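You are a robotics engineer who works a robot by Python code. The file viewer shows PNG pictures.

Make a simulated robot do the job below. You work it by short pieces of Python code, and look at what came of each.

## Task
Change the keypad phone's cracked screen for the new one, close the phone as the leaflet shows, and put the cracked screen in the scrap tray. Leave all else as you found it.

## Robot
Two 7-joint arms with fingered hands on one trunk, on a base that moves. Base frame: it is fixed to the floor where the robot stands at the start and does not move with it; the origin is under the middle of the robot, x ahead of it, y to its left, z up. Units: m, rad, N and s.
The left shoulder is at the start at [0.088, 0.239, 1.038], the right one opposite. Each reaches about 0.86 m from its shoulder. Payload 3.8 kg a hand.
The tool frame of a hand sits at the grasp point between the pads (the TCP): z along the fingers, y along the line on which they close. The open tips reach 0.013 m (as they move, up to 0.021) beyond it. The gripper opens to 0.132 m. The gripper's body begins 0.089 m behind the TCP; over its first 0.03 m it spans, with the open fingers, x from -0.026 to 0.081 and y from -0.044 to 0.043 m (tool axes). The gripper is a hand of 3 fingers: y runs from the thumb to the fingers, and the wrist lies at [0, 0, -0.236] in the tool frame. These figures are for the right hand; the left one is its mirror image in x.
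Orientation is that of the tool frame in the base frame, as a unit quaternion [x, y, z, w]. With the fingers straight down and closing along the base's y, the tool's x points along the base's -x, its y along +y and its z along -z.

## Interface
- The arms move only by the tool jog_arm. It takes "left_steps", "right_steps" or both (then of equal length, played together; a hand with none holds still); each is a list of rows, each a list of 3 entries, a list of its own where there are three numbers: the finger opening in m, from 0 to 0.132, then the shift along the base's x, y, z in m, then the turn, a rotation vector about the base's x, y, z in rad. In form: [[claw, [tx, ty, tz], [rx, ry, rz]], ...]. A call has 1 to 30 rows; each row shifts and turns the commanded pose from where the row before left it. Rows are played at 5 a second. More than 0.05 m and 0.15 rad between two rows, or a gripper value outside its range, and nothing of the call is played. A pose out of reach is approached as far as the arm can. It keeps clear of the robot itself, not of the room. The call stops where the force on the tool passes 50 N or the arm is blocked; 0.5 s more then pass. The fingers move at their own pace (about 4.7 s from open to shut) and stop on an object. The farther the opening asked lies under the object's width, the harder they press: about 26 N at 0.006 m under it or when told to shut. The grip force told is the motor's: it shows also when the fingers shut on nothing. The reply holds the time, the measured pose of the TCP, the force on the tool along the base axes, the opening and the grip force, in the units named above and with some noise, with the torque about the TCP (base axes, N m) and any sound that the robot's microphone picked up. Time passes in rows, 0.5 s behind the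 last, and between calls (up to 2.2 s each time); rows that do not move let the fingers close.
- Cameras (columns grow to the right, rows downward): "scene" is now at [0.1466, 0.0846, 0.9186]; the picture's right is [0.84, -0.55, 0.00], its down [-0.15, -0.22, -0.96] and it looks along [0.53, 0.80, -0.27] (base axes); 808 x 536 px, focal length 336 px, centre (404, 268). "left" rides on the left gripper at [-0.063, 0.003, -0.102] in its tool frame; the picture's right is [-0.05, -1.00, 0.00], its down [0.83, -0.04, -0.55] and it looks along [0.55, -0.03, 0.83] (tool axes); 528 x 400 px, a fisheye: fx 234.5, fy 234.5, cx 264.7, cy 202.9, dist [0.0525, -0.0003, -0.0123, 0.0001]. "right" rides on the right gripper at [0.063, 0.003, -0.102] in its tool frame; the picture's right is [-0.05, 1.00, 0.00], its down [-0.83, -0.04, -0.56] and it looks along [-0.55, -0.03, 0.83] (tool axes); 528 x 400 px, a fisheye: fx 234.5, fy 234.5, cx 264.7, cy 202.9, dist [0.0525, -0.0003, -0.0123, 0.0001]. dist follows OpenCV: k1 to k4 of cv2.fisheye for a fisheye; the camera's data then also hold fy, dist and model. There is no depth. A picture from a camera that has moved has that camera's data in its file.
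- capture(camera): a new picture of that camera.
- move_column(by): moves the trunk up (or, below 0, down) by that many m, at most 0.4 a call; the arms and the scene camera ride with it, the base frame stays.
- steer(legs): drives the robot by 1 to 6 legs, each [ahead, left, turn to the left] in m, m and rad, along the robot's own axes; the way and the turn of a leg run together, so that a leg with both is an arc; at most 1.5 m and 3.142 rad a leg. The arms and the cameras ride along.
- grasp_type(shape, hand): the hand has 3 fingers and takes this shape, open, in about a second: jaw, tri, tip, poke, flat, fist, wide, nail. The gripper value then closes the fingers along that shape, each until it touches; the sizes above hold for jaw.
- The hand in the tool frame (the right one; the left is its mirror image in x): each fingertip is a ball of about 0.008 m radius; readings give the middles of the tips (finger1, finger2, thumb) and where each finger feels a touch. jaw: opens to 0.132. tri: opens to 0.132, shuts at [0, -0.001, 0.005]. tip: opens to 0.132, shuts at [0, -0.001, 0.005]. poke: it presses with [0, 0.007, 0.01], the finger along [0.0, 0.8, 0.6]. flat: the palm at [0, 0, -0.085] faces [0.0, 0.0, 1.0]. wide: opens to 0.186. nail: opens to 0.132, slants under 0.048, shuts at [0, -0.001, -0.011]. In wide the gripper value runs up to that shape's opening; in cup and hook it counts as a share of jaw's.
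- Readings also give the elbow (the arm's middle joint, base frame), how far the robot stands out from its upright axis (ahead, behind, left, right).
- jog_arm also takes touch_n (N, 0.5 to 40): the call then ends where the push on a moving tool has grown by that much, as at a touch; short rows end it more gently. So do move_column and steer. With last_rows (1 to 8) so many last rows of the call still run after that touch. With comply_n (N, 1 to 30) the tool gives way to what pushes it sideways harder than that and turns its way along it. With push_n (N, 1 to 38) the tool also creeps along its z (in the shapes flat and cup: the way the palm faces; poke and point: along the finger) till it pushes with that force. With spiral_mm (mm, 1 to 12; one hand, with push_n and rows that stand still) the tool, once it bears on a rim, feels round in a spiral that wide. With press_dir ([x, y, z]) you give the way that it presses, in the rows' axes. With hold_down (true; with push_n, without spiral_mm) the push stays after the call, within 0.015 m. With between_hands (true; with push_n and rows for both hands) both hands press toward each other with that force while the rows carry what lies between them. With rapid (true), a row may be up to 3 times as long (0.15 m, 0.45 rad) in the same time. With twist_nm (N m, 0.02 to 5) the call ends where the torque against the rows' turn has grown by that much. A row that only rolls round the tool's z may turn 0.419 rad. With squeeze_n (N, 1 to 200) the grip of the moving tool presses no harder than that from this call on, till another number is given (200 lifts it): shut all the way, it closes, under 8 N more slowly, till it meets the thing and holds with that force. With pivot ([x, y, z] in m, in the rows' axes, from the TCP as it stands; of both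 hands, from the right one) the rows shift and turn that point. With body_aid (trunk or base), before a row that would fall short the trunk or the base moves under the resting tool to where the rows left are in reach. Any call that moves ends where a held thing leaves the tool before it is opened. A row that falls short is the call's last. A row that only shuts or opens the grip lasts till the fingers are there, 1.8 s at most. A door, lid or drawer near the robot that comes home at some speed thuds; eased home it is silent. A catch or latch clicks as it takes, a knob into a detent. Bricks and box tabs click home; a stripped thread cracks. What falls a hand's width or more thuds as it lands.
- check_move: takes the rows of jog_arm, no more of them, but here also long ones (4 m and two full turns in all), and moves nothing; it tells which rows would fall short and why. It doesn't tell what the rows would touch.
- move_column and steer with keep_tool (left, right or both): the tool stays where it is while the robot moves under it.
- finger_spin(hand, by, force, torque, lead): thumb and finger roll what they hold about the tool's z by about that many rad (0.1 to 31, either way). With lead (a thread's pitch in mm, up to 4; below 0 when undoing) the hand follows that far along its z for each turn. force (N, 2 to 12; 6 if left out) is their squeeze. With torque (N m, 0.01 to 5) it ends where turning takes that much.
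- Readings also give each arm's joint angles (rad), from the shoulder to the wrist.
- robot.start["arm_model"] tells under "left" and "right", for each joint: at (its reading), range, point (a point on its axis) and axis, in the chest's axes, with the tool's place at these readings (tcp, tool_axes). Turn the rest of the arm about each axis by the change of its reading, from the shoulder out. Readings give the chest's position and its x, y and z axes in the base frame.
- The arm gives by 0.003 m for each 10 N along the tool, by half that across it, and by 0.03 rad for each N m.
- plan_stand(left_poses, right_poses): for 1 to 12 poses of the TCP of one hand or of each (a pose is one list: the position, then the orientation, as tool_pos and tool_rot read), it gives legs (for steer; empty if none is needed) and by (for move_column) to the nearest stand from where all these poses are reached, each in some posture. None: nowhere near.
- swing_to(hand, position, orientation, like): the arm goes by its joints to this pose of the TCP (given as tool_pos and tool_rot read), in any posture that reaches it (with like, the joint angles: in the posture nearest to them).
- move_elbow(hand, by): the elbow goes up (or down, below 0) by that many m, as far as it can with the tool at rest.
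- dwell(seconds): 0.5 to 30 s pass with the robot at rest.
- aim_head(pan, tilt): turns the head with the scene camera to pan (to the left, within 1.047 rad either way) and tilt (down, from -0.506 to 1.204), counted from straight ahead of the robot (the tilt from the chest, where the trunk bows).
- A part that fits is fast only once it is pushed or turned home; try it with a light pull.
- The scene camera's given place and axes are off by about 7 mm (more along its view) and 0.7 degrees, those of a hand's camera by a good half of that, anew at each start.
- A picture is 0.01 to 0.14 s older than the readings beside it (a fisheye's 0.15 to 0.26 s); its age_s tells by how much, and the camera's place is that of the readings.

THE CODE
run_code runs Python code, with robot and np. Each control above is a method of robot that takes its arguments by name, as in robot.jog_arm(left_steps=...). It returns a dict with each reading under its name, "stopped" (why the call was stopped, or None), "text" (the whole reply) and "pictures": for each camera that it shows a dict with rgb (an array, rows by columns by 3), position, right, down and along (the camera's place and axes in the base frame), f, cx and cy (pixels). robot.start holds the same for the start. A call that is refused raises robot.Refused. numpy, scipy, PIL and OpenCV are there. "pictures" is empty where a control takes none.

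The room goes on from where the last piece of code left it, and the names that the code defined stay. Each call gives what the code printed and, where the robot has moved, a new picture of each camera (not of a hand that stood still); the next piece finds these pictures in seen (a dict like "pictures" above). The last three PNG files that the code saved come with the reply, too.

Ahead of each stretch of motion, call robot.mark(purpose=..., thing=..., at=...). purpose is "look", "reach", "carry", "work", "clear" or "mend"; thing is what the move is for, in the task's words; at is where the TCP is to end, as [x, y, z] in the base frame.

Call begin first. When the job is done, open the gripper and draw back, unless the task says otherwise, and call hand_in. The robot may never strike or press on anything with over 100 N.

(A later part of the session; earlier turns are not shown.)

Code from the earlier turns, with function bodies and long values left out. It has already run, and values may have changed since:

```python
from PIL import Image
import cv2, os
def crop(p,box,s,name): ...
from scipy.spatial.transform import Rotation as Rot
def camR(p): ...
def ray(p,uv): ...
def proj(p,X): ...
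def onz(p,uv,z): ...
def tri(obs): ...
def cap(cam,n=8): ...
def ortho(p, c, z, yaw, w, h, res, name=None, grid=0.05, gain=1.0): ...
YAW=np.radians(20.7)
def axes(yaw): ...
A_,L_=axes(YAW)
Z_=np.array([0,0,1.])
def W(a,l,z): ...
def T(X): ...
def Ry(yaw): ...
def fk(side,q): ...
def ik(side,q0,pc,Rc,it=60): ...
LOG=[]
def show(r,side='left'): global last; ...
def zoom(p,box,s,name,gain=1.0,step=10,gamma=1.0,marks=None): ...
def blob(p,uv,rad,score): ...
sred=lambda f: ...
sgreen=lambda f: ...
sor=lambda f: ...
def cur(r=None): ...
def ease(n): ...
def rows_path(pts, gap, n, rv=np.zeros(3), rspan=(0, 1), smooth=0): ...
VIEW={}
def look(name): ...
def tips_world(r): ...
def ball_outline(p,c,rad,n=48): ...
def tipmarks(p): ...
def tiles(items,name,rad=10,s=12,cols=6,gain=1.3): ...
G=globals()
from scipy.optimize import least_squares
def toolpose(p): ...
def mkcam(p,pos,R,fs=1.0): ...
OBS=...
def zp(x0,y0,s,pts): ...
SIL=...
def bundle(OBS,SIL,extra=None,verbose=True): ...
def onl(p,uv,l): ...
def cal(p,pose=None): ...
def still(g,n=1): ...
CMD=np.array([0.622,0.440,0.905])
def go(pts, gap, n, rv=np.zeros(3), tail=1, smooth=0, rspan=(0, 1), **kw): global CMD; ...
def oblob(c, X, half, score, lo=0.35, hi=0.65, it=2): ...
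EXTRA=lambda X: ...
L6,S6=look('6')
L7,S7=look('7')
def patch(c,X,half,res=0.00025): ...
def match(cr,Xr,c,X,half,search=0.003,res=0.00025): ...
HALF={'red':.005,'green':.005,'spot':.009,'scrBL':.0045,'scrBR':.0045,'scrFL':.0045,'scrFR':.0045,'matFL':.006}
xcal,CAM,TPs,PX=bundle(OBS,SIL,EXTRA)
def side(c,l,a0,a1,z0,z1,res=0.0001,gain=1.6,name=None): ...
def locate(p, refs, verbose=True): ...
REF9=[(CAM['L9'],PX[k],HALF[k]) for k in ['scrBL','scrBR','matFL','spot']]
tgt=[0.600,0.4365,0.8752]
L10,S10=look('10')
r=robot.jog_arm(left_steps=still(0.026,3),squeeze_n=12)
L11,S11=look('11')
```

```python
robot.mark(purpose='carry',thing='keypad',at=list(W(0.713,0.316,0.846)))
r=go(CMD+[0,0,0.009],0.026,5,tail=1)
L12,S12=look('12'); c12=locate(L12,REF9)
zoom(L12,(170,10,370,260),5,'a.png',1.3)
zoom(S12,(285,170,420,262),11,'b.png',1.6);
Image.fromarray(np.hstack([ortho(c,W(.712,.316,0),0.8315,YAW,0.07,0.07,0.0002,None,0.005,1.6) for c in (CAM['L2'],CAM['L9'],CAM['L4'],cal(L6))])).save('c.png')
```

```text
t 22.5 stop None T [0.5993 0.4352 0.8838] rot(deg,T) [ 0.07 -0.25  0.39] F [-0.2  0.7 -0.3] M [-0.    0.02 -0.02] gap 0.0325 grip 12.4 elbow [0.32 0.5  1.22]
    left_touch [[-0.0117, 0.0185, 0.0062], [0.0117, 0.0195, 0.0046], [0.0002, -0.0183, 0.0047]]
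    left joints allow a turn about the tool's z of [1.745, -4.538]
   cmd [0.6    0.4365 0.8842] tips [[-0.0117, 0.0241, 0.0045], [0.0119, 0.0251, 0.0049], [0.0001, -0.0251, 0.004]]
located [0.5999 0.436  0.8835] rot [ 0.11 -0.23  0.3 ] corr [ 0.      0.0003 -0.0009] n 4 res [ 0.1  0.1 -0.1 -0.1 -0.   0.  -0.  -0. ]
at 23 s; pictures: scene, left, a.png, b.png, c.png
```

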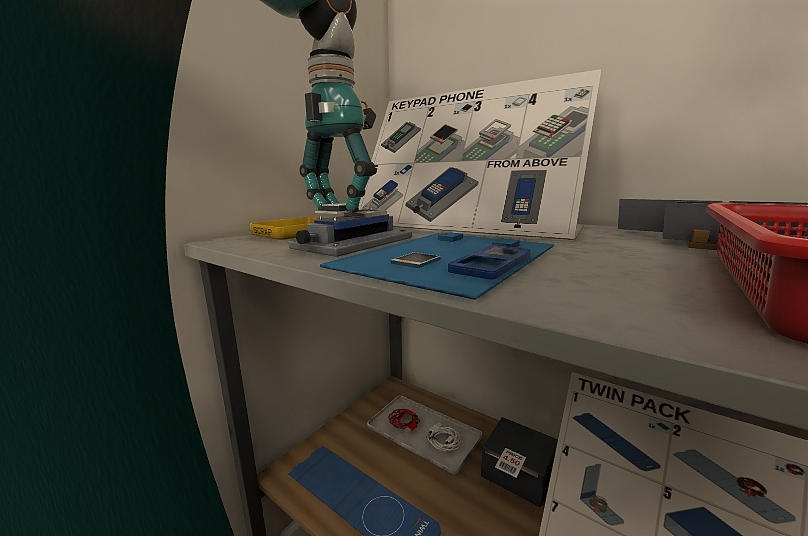

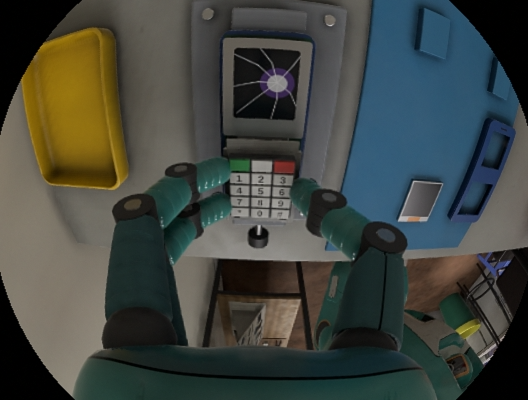

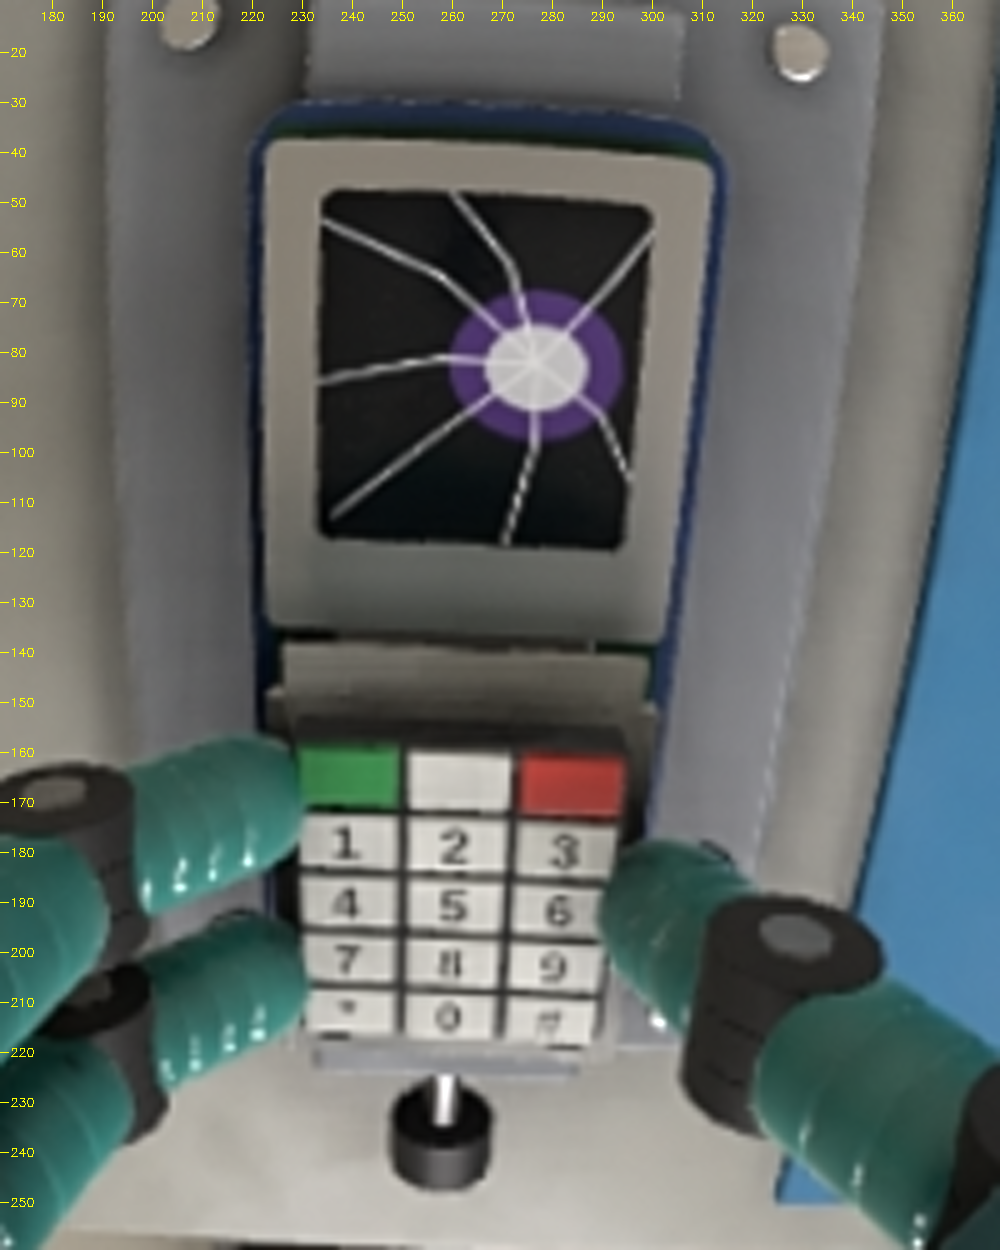

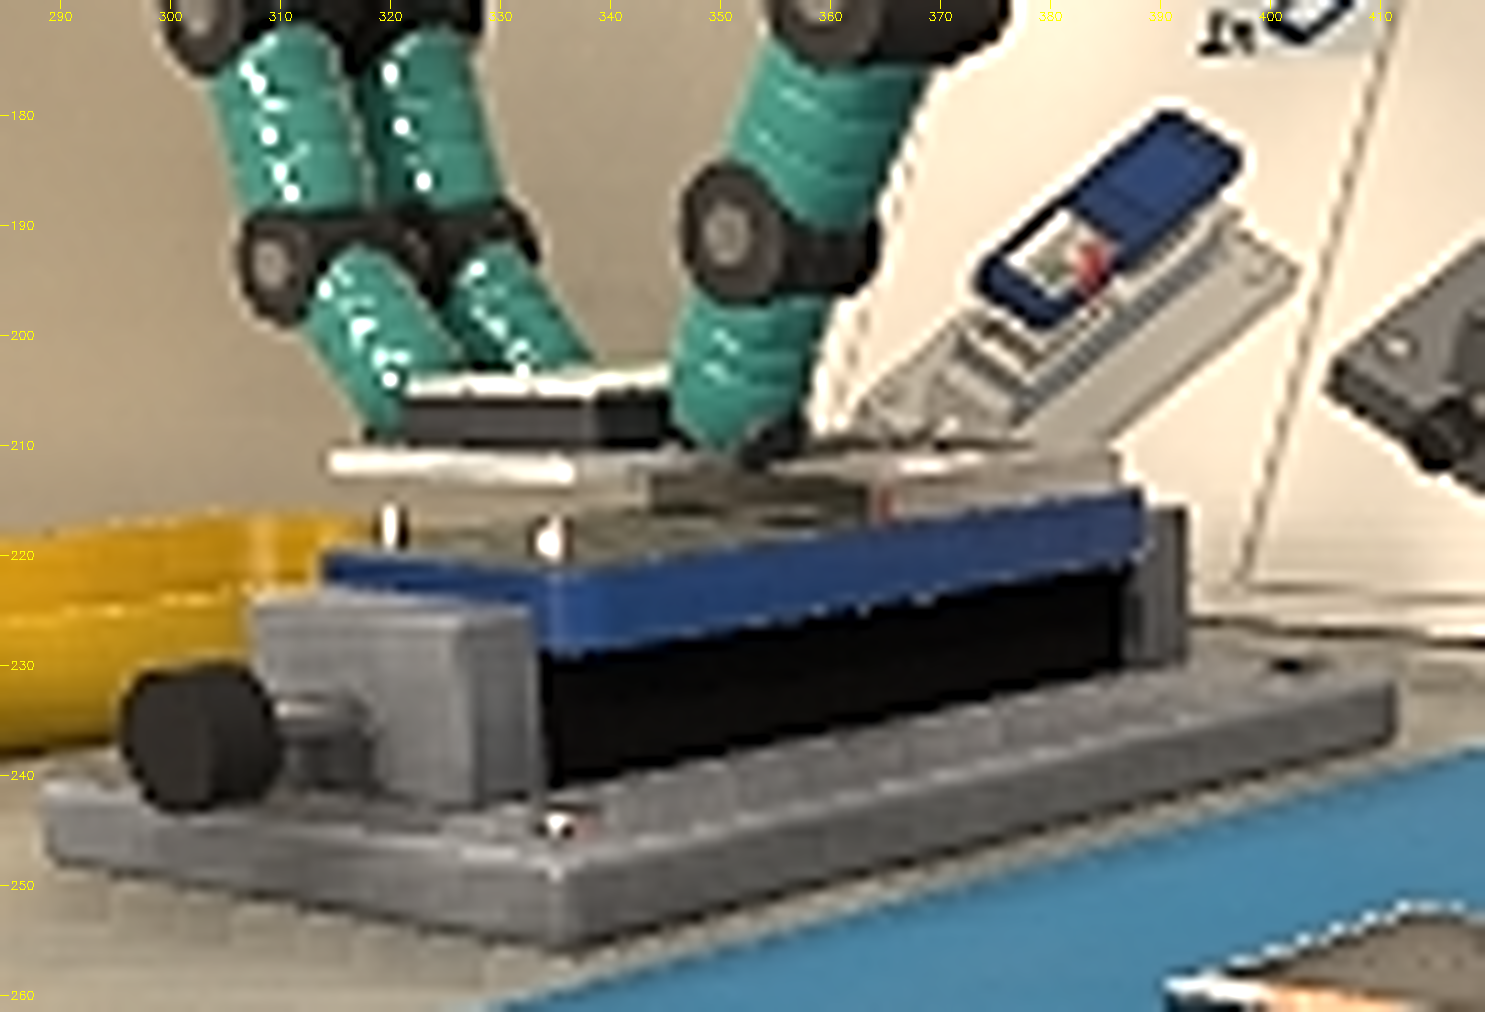

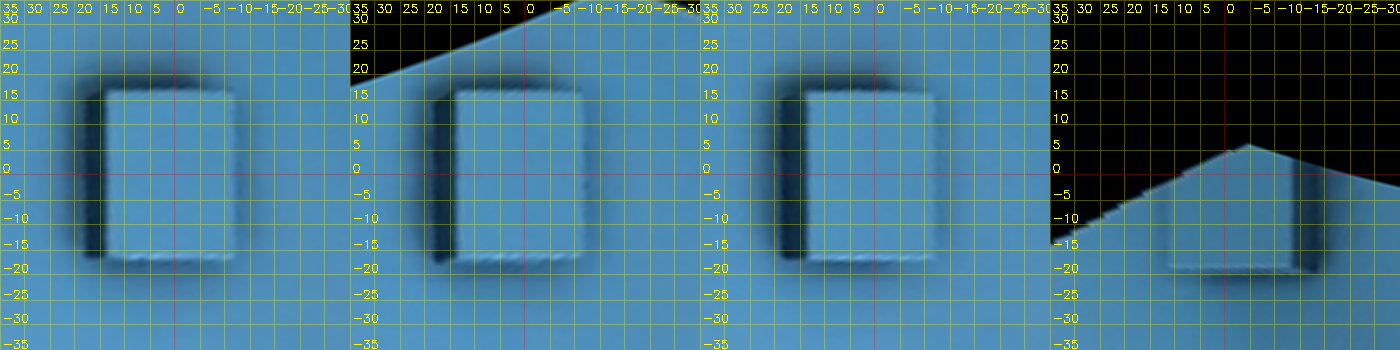

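```python
path=np.array([CMD+[0,0,0.010],[0.64,0.38,0.896],[0.713,0.3148,0.876],[0.713,0.3148,0.850]])
print(robot.check_move(left_steps=rows_path(path-CMD,0.026,12,smooth=2))['text'])
def touch(dz,gap,n,f=2.0,dal=(0,0),**kw):
    global CMD
    c0=CMD.copy(); off=T(toolpose(VIEW[list(VIEW)[-1]][0])[0])[2]-c0[2]
    r=go(CMD+[dal[0],dal[1],dz],gap,n,tail=0,touch_n=f,**kw)
    if r['stopped']:
        p=cap('left',1); p['r']=LOG[-1]; z=T(toolpose(p)[0])[2]; u=np.clip((z-c0[2])/dz,0,1); CMD=c0+u*np.array([dal[0],dal[1],dz]); print('   CMD now',CMD)
    return r
r=go(path,0.026,12,smooth=2,tail=1)
L13,S13=look('13'); print(T(toolpose(L13)[0]))
r=touch(-0.008,0.026,6)
L14,S14=look('14'); print(T(toolpose(L14)[0]))
zoom(L14,(0,60,400,320),4,'a.png',1.3)
zoom(S14,(390,180,520,270),11,'b.png',1.6);
zoom(S14,(285,190,420,262),11,'c.png',1.6);
```

```text
every row is in reach
left fingertips at the last pose, as now bent (base frame): [[0.558, 0.573, 0.846], [0.535, 0.565, 0.846], [0.564, 0.523, 0.847]]
t 25.3 stop None T [0.7116 0.3149 0.8497] rot(deg,T) [ 0.09 -0.13  0.39] F [ 0.1 -0.1 -0.2] M [-0.01  0.01 -0.02] gap 0.0325 grip 12.3 elbow [0.47 0.48 1.09]
    left_touch [[-0.0117, 0.0195, 0.0059], [0.0125, 0.0191, 0.0046], [-0.0001, -0.0184, 0.0046]]
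    left joints allow a turn about the tool's z of [2.094, -3.84]
   cmd [0.713  0.3148 0.85  ] tips [[-0.0117, 0.0241, 0.0045], [0.0119, 0.0251, 0.0049], [0.0001, -0.0251, 0.004]]
[0.7118 0.3144 0.8497]
t 26.8 stop stopped in row 5 (left hand): the force on the tool changed by as much as was asked; the commanded pose now lies on the row's line, as far along as the tool got T [0.713  0.315  0.8475] rot(deg,T) [ 0.07 -0.25  0.39] F [-0.7  0.5  0.9] M [0.   0.01 0.02] gap 0.0325 grip 11.8 elbow [0.47 0.48 1.09]
    left_touch [[-0.0116, 0.0196, 0.0072], [0.012, 0.0194, 0.0047], [-0.0004, -0.018, 0.004]]
    left joints allow a turn about the tool's z of [2.094, -3.84]
    stopped in row 5 (left hand) the force on the tool changed by as much as was asked; the commanded pose now lies on the row's line, as far along as the tool got
   cmd [0.713  0.3148 0.842 ] tips [[-0.0117, 0.0241, 0.0045], [0.0119, 0.0251, 0.0049], [0.0001, -0.0251, 0.004]]
   CMD now [0.713  0.3148 0.8468]
[0.7131 0.315  0.8468]
at 27 s; pictures: scene, left, a.png, b.png, c.png
```

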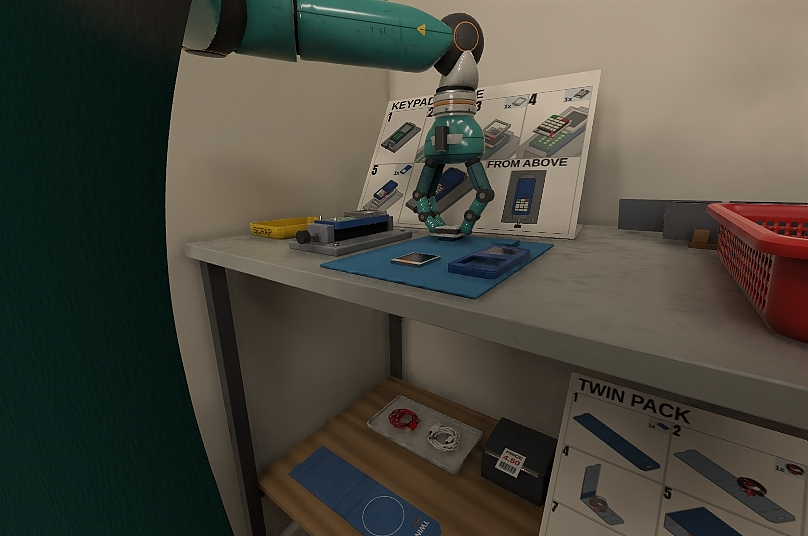

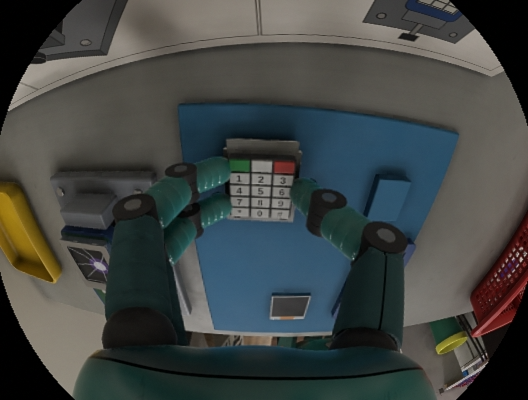

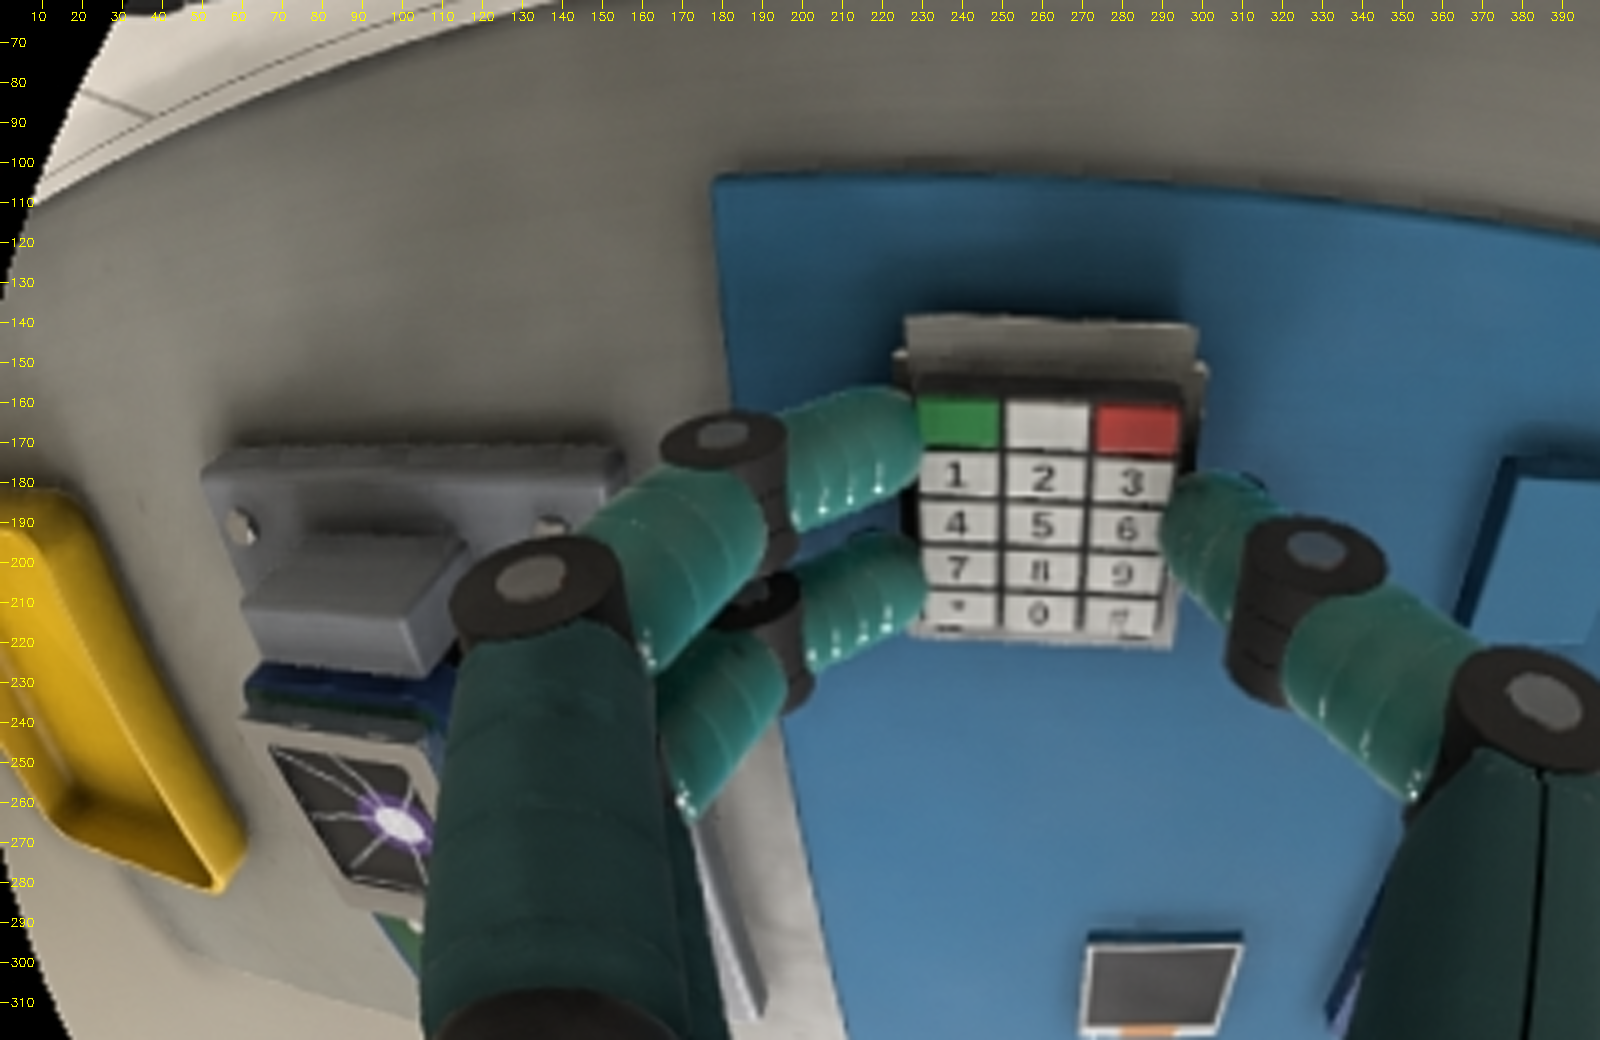

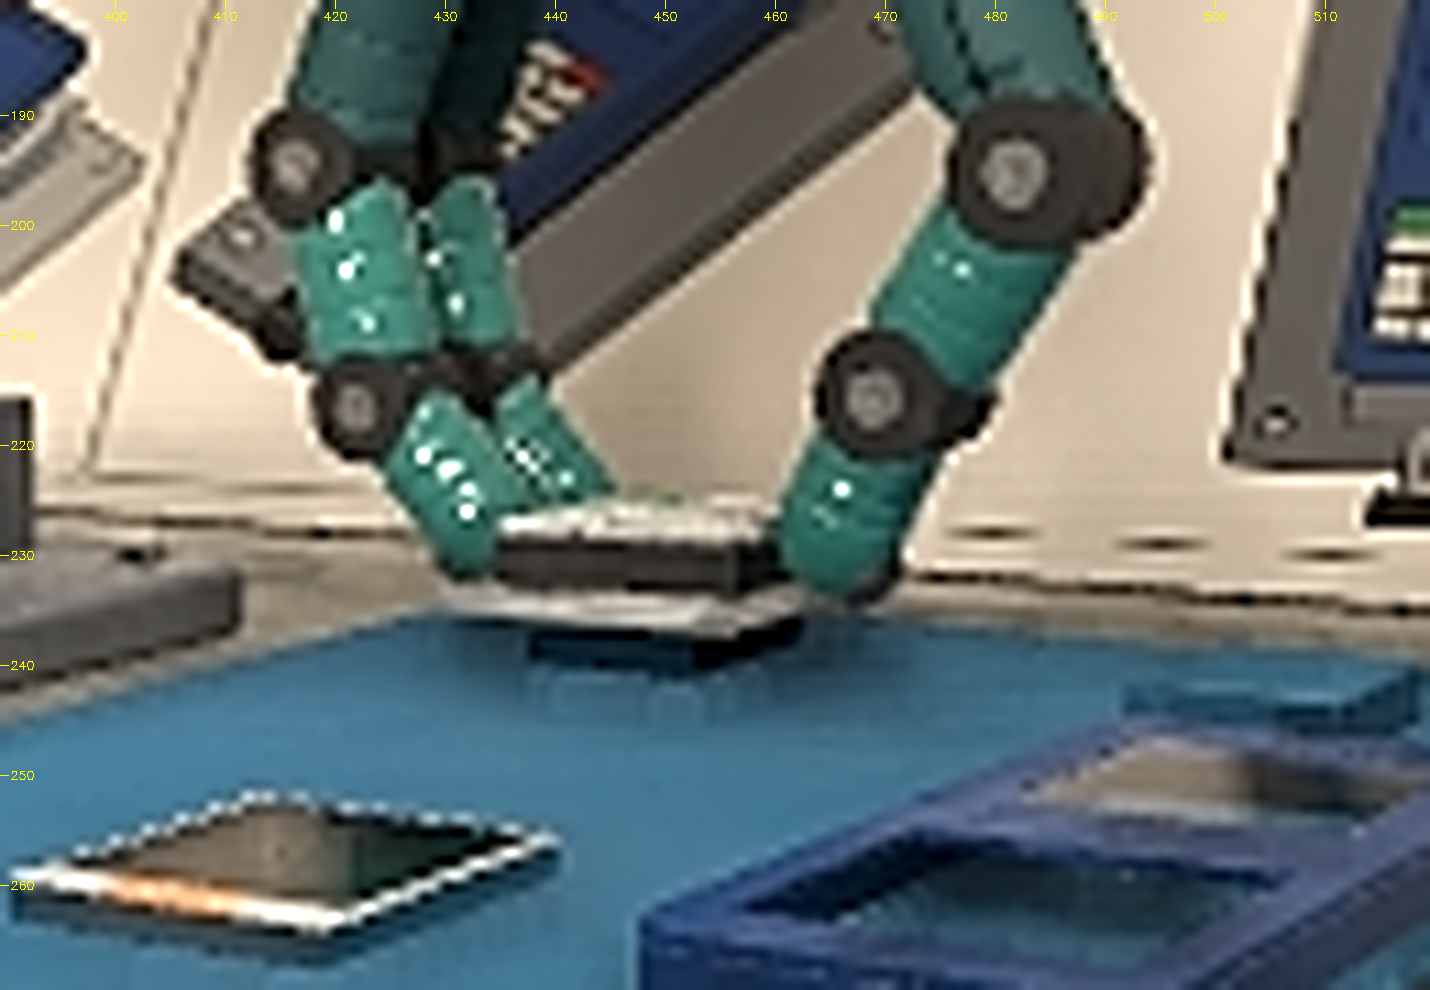

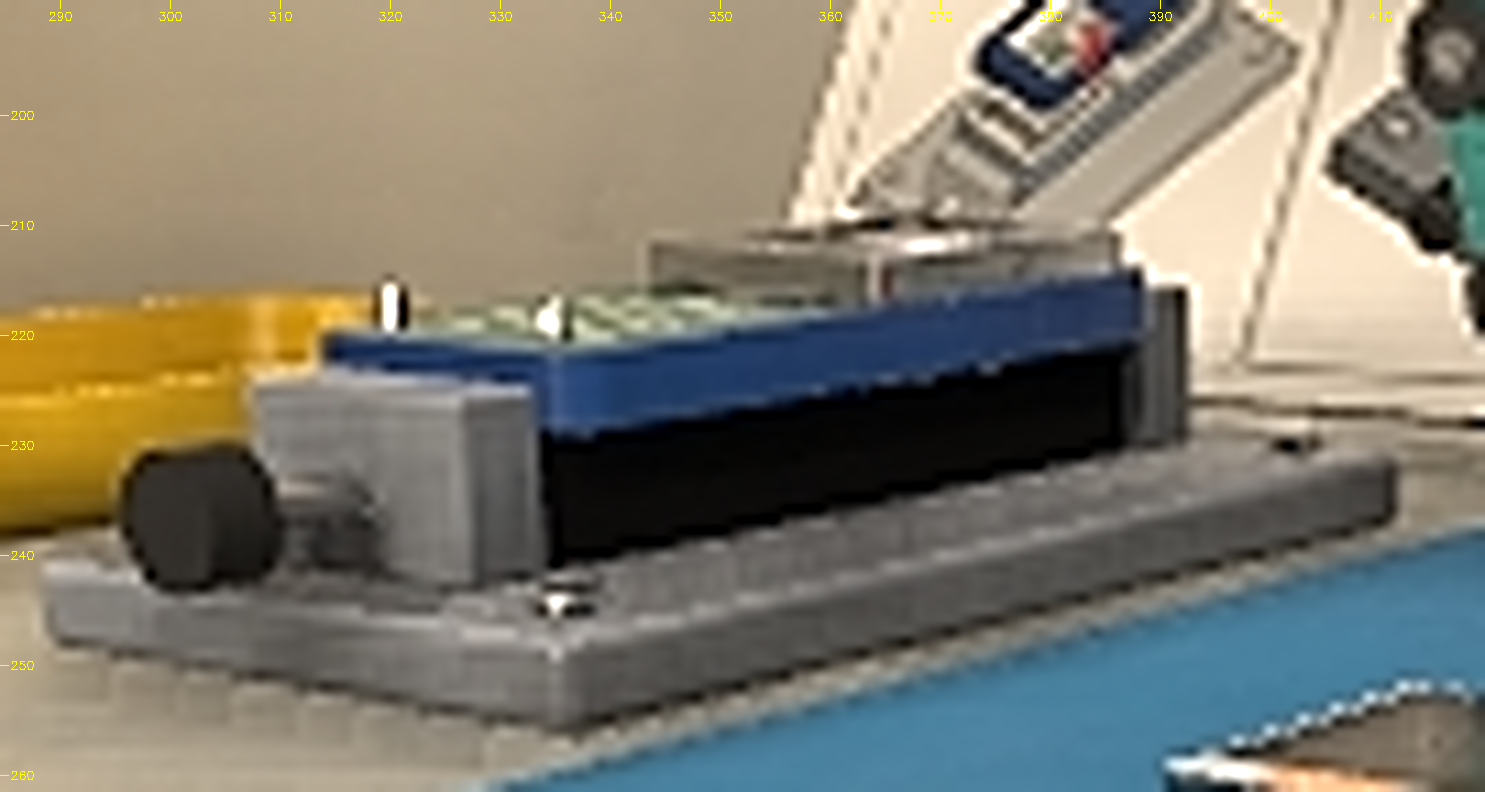

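```python
KEY_MAT=CMD.copy()
robot.mark(purpose='clear',thing='keypad',at=list(W(*CMD)))
r=robot.jog_arm(left_steps=still(0.047,1)); show(r)
L15,S15=look('15')
tgt=[0.654,0.4372,0.884]
robot.mark(purpose='reach',thing='frame over the cracked screen',at=list(W(*tgt)))
r=go([CMD+[0,0,0.03],[0.69,0.365,0.897],[0.654,0.4372,0.899],tgt],0.054,11,smooth=2,tail=2)
L16,S16=look('16')
REFS=[(CAM['L5'],PX[k],HALF[k]) for k in ['scrBL','scrBR','matFL']]+[(CAM['L3'],PX[k],HALF[k]) for k in ['scrFL','scrFR']]
c16=locate(L16,REFS+[(CAM['L9'],PX['spot'],.009)])
zoom(L16,(170,70,370,300),5,'a.png',1.3)
zoom(S16,(285,170,490,262),7,'b.png',1.6);
Image.fromarray(np.hstack([ortho(c16,W(.627,.437,0),z,YAW,0.06,0.13,0.0001,None,0.005,1.3) for z in (0.861,0.867)])).save('c.png')
```

```text
t 28.0 stop None T [0.713  0.315  0.8471] rot(deg,T) [ 0.07 -0.25  0.39] F [-0.2  0.6  0.1] M [-0.01  0.05 -0.01] gap 0.0466 grip 0.0 elbow [0.47 0.48 1.09]
    left_mean force [-0.16, -0.01, 0.41]
    right_mean force [-0.04, -0.1, -0.08]
    left joints allow a turn about the tool's z of [2.094, -3.84]
t 30.7 stop None T [0.6522 0.4358 0.8842] rot(deg,T) [ 0.07 -0.25  0.39] F [-0.3 -0.1  0. ] M [ 0.02 -0.02  0.02] gap 0.0534 grip 0.0 elbow [0.37 0.5  1.19]
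    left_mean force [-0.06, 0.0, -0.28]
    right_mean force [0.44, -0.16, -0.21]
    left joints allow a turn about the tool's z of [1.745, -4.712]
   cmd [0.654  0.4372 0.884 ] tips [[-0.0124, 0.0335, 0.0061], [0.0119, 0.0354, 0.0043], [0.0007, -0.0361, 0.0039]]
located [0.6529 0.437  0.8846] rot [ 0.03 -0.24  0.3 ] corr [0.0005 0.0003 0.0007] n 6 res [-0.2 -0.6  0.1  0.1 -0.   0.2  0.2 -0.   0.  -0.2 -0.1  0.1]
at 31 s; pictures: scene, left, a.png, b.png, c.png
```

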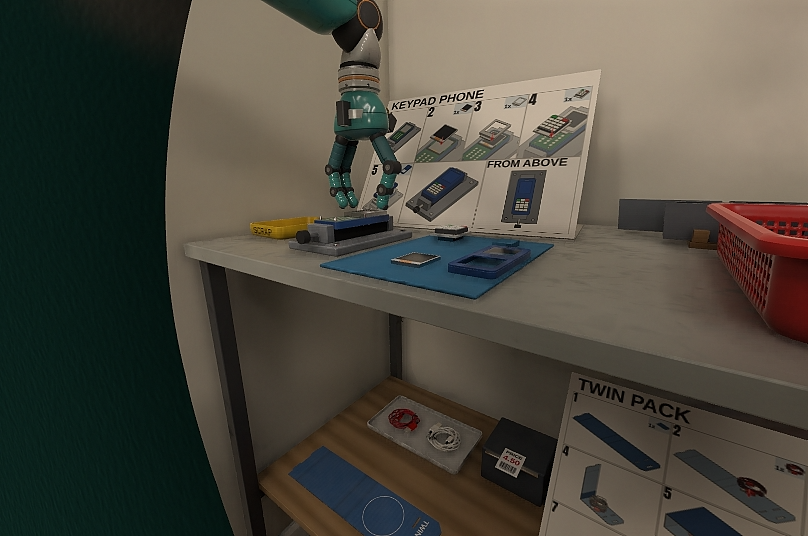

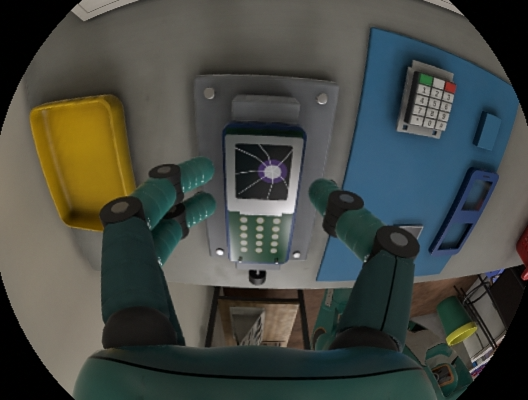

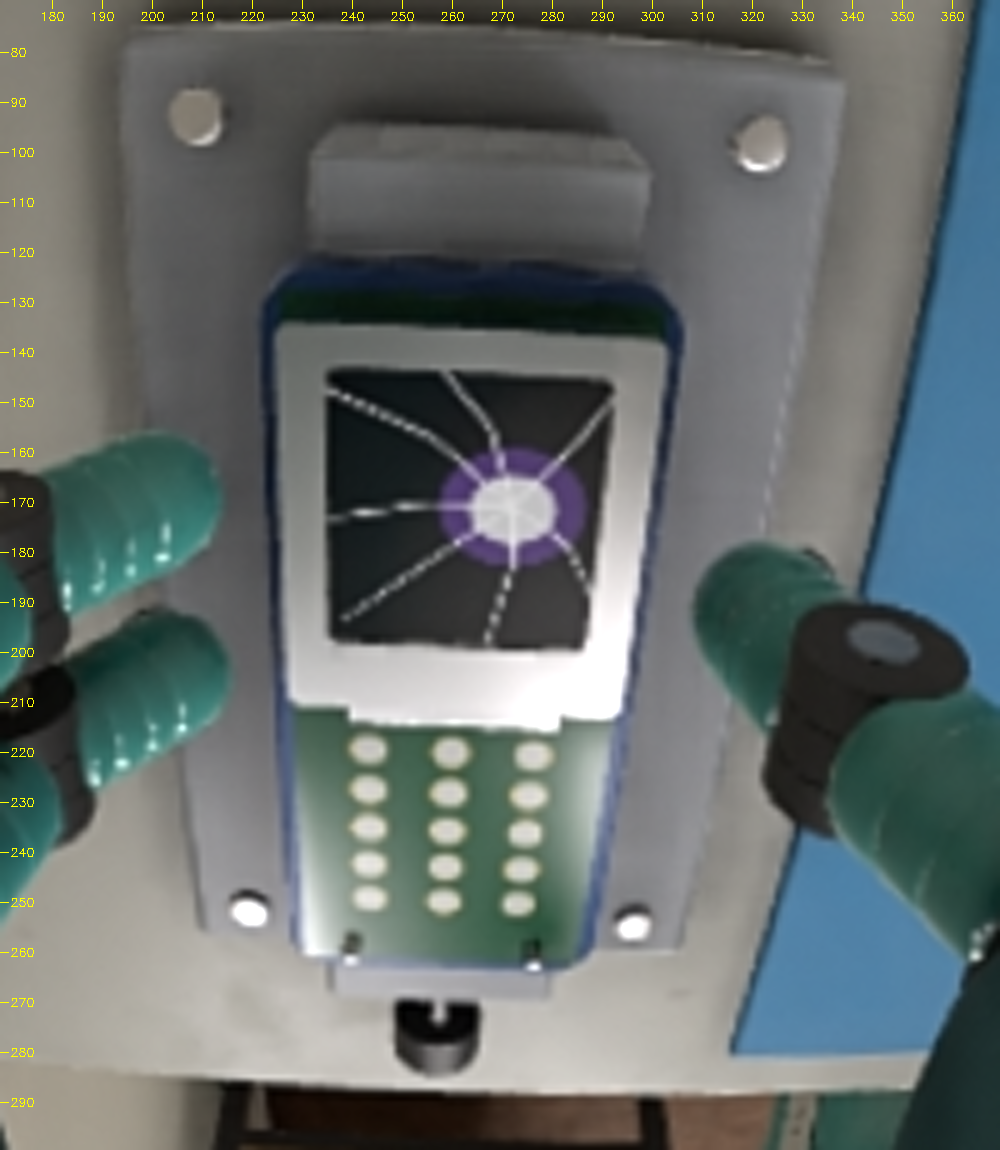

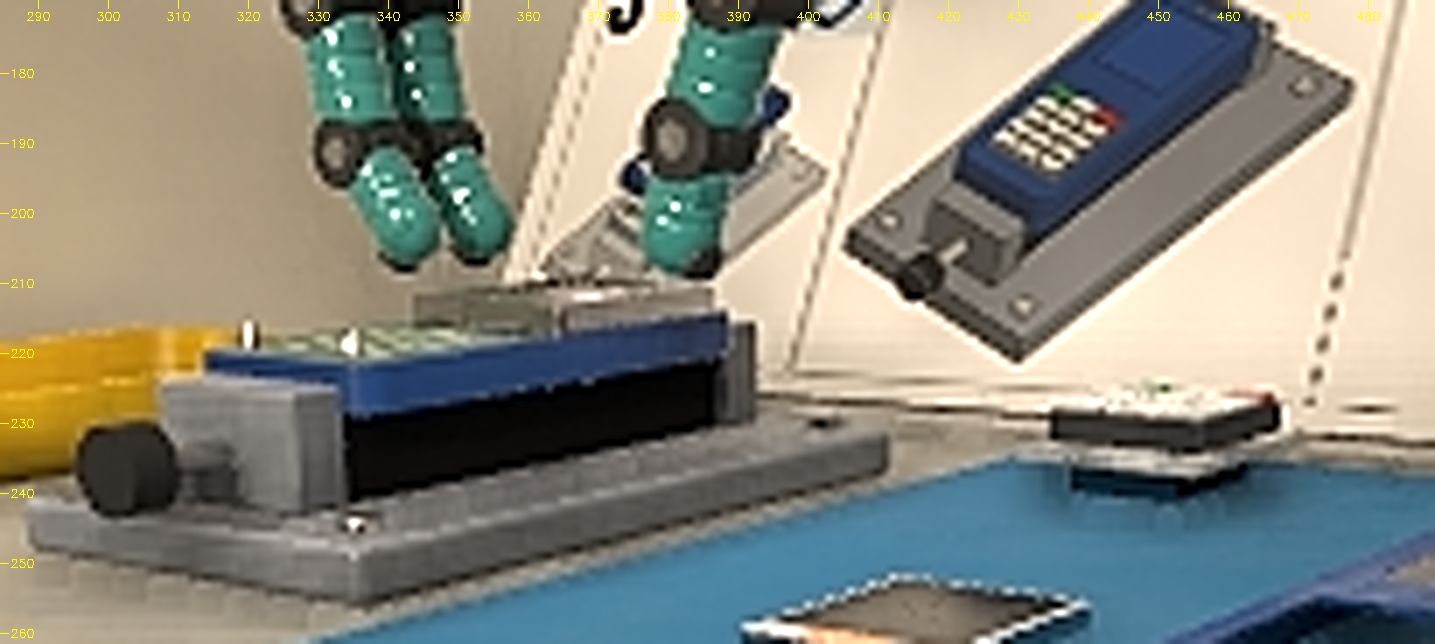

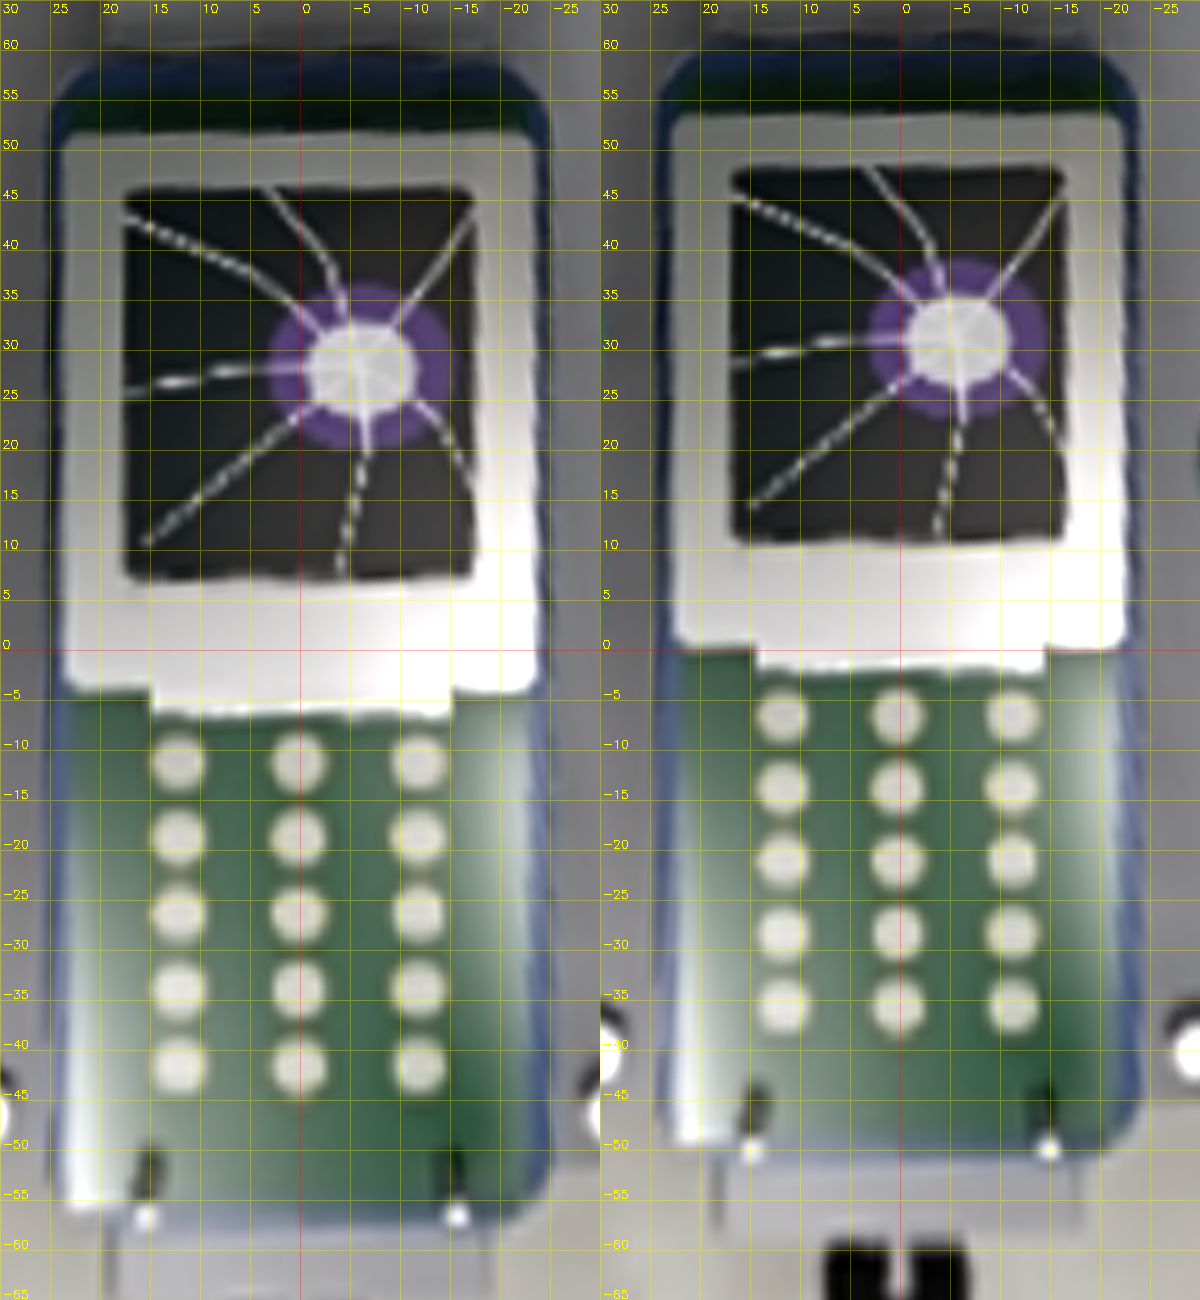

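```python
ZB=0.8612
DOM=[(c16,W(.627+a,.4372+l,ZB),.006) for a,l in [(-.015,.012),(-.015,-.012),(-.038,.012),(-.038,-.012),(-.026,0)]]
REF16=[(c16,PX[k],HALF[k]) for k in ['scrBL','scrBR','scrFL','scrFR','matFL']]
r=go([0.6545,0.4372,0.8722],0.054,3,tail=2)
L17,S17=look('17'); c17=locate(L17,REF16+DOM)
zoom(L17,(170,70,370,300),5,'a.png',1.1)
zoom(S17,(285,170,420,262),11,'b.png',1.6);
```

```text
t 31.8 stop None T [0.6545 0.4384 0.8728] rot(deg,T) [ 0.07 -0.25  0.39] F [ 0.3 -0.2 -0.8] M [-0.   -0.03 -0.02] gap 0.0534 grip 0.0 elbow [0.37 0.5  1.19]
    left_mean force [-0.32, -0.12, -0.14]
    right_mean force [0.14, 0.69, -0.31]
    left joints allow a turn about the tool's z of [1.745, -4.712]
   cmd [0.6545 0.4372 0.8722] tips [[-0.0124, 0.0335, 0.0061], [0.0119, 0.0354, 0.0043], [0.0007, -0.0361, 0.0039]]
located [0.6538 0.4375 0.8732] rot [ 0.08 -0.24  0.31] corr [-0.0008 -0.0003  0.0009] n 9 res [-0.1 -0.  -0.  -0.1  0.   0.1 -0.1  0.   0.  -0.   0.   0.   0.   0.   0.  -0.   0.1  0.1]
at 32 s; pictures: scene, left, a.png, b.png
```

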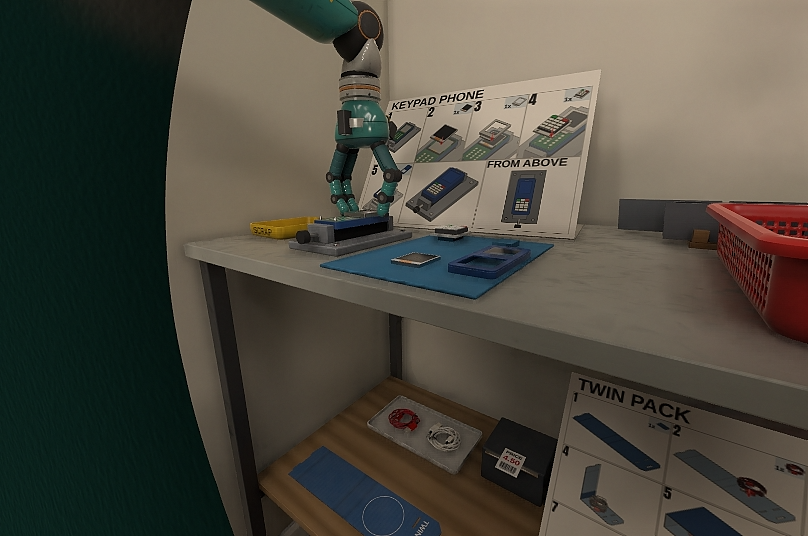

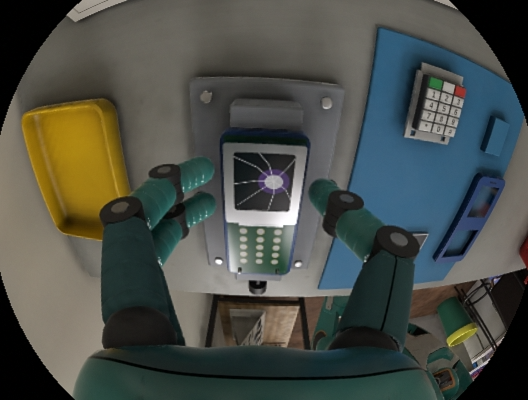

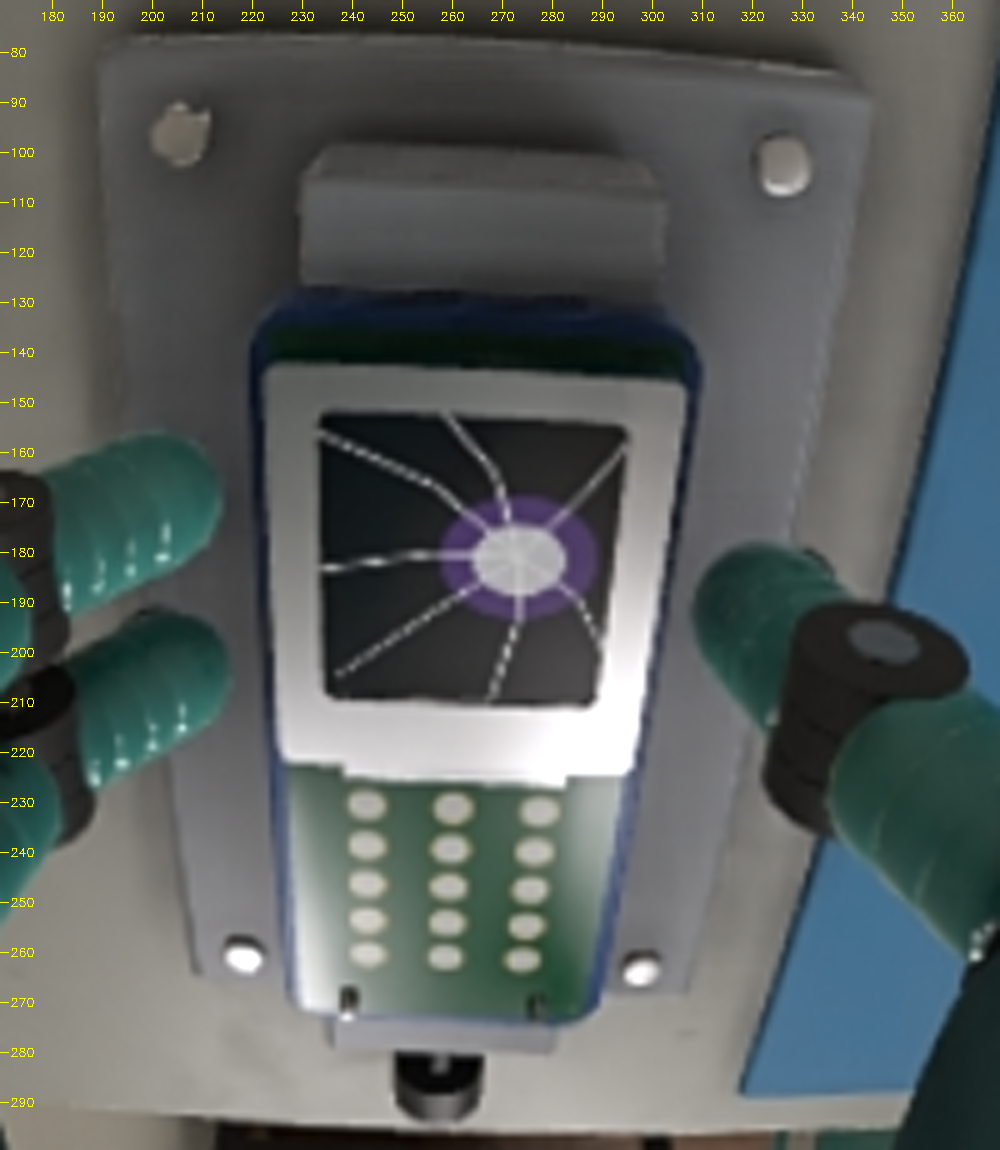

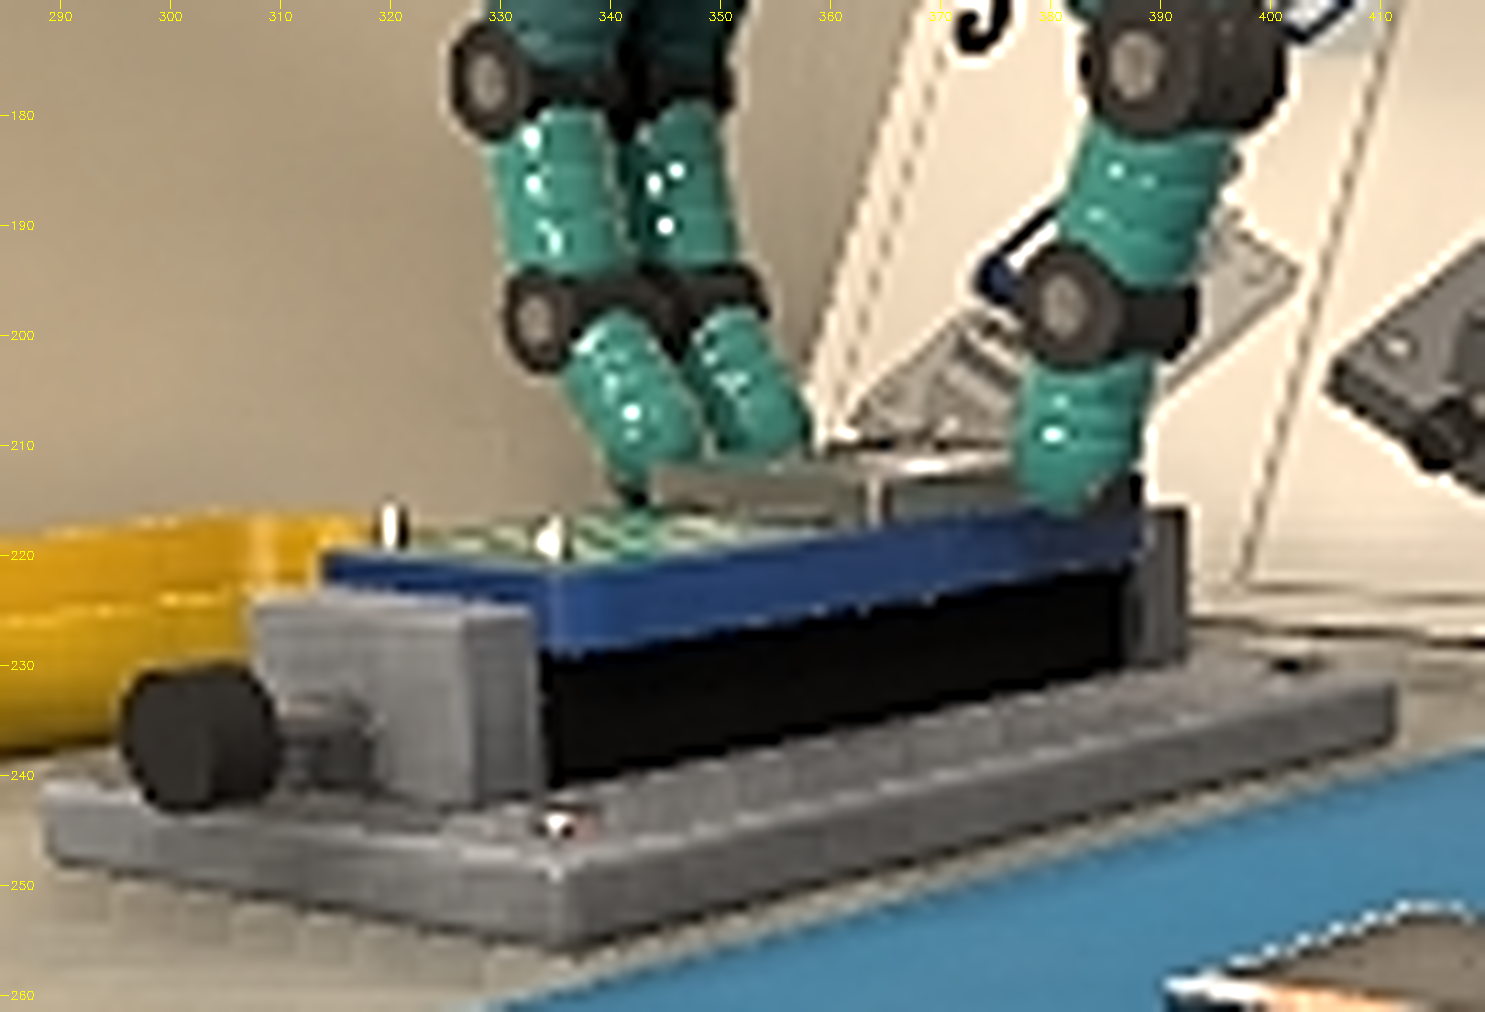

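```python
r=go(CMD+[0,-0.0003,-0.0008],0.034,1,tail=3,squeeze_n=15)
FRAME_CMD=CMD.copy()
L18,S18=look('18'); c18=locate(L18,REF16+DOM)
zoom(L18,(170,70,370,300),5,'a.png',1.1)
zoom(S18,(285,170,420,262),11,'b.png',1.6);
```

```text
t 33.7 stop None T [0.6546 0.4378 0.8772] rot(deg,T) [ 0.35 -0.65  0.39] F [-0.6  1.5 10.2] M [ 0.03 -0.01 -0.01] gap 0.0331 grip 2.5 elbow [0.37 0.5  1.19]
    left_mean force [-0.84, 1.0, 8.65]
    left_touch [[-0.0106, 0.0204, 0.0109], [0.0119, 0.0209, 0.0112], [-0.001, -0.0228, 0.0118]]
    right_mean force [0.04, 0.06, -0.11]
    left joints allow a turn about the tool's z of [1.745, -4.712]
   cmd [0.6545 0.4369 0.8714] tips [[-0.0125, 0.0223, 0.0046], [0.0123, 0.0227, 0.004], [-0.0002, -0.0211, 0.0032]]
located [0.6538 0.4382 0.8764] rot [ 0.38 -0.53  0.39] corr [-0.      0.0006  0.0002] n 10 res [ 0.1  0.1 -0.1 -0.3 -0.   0.  -0.1  0.1  0.  -0.  -0.  -0.   0.  -0.   0.   0.  -0.   0.   0.   0.1]
at 34 s; pictures: scene, left, a.png, b.png
```

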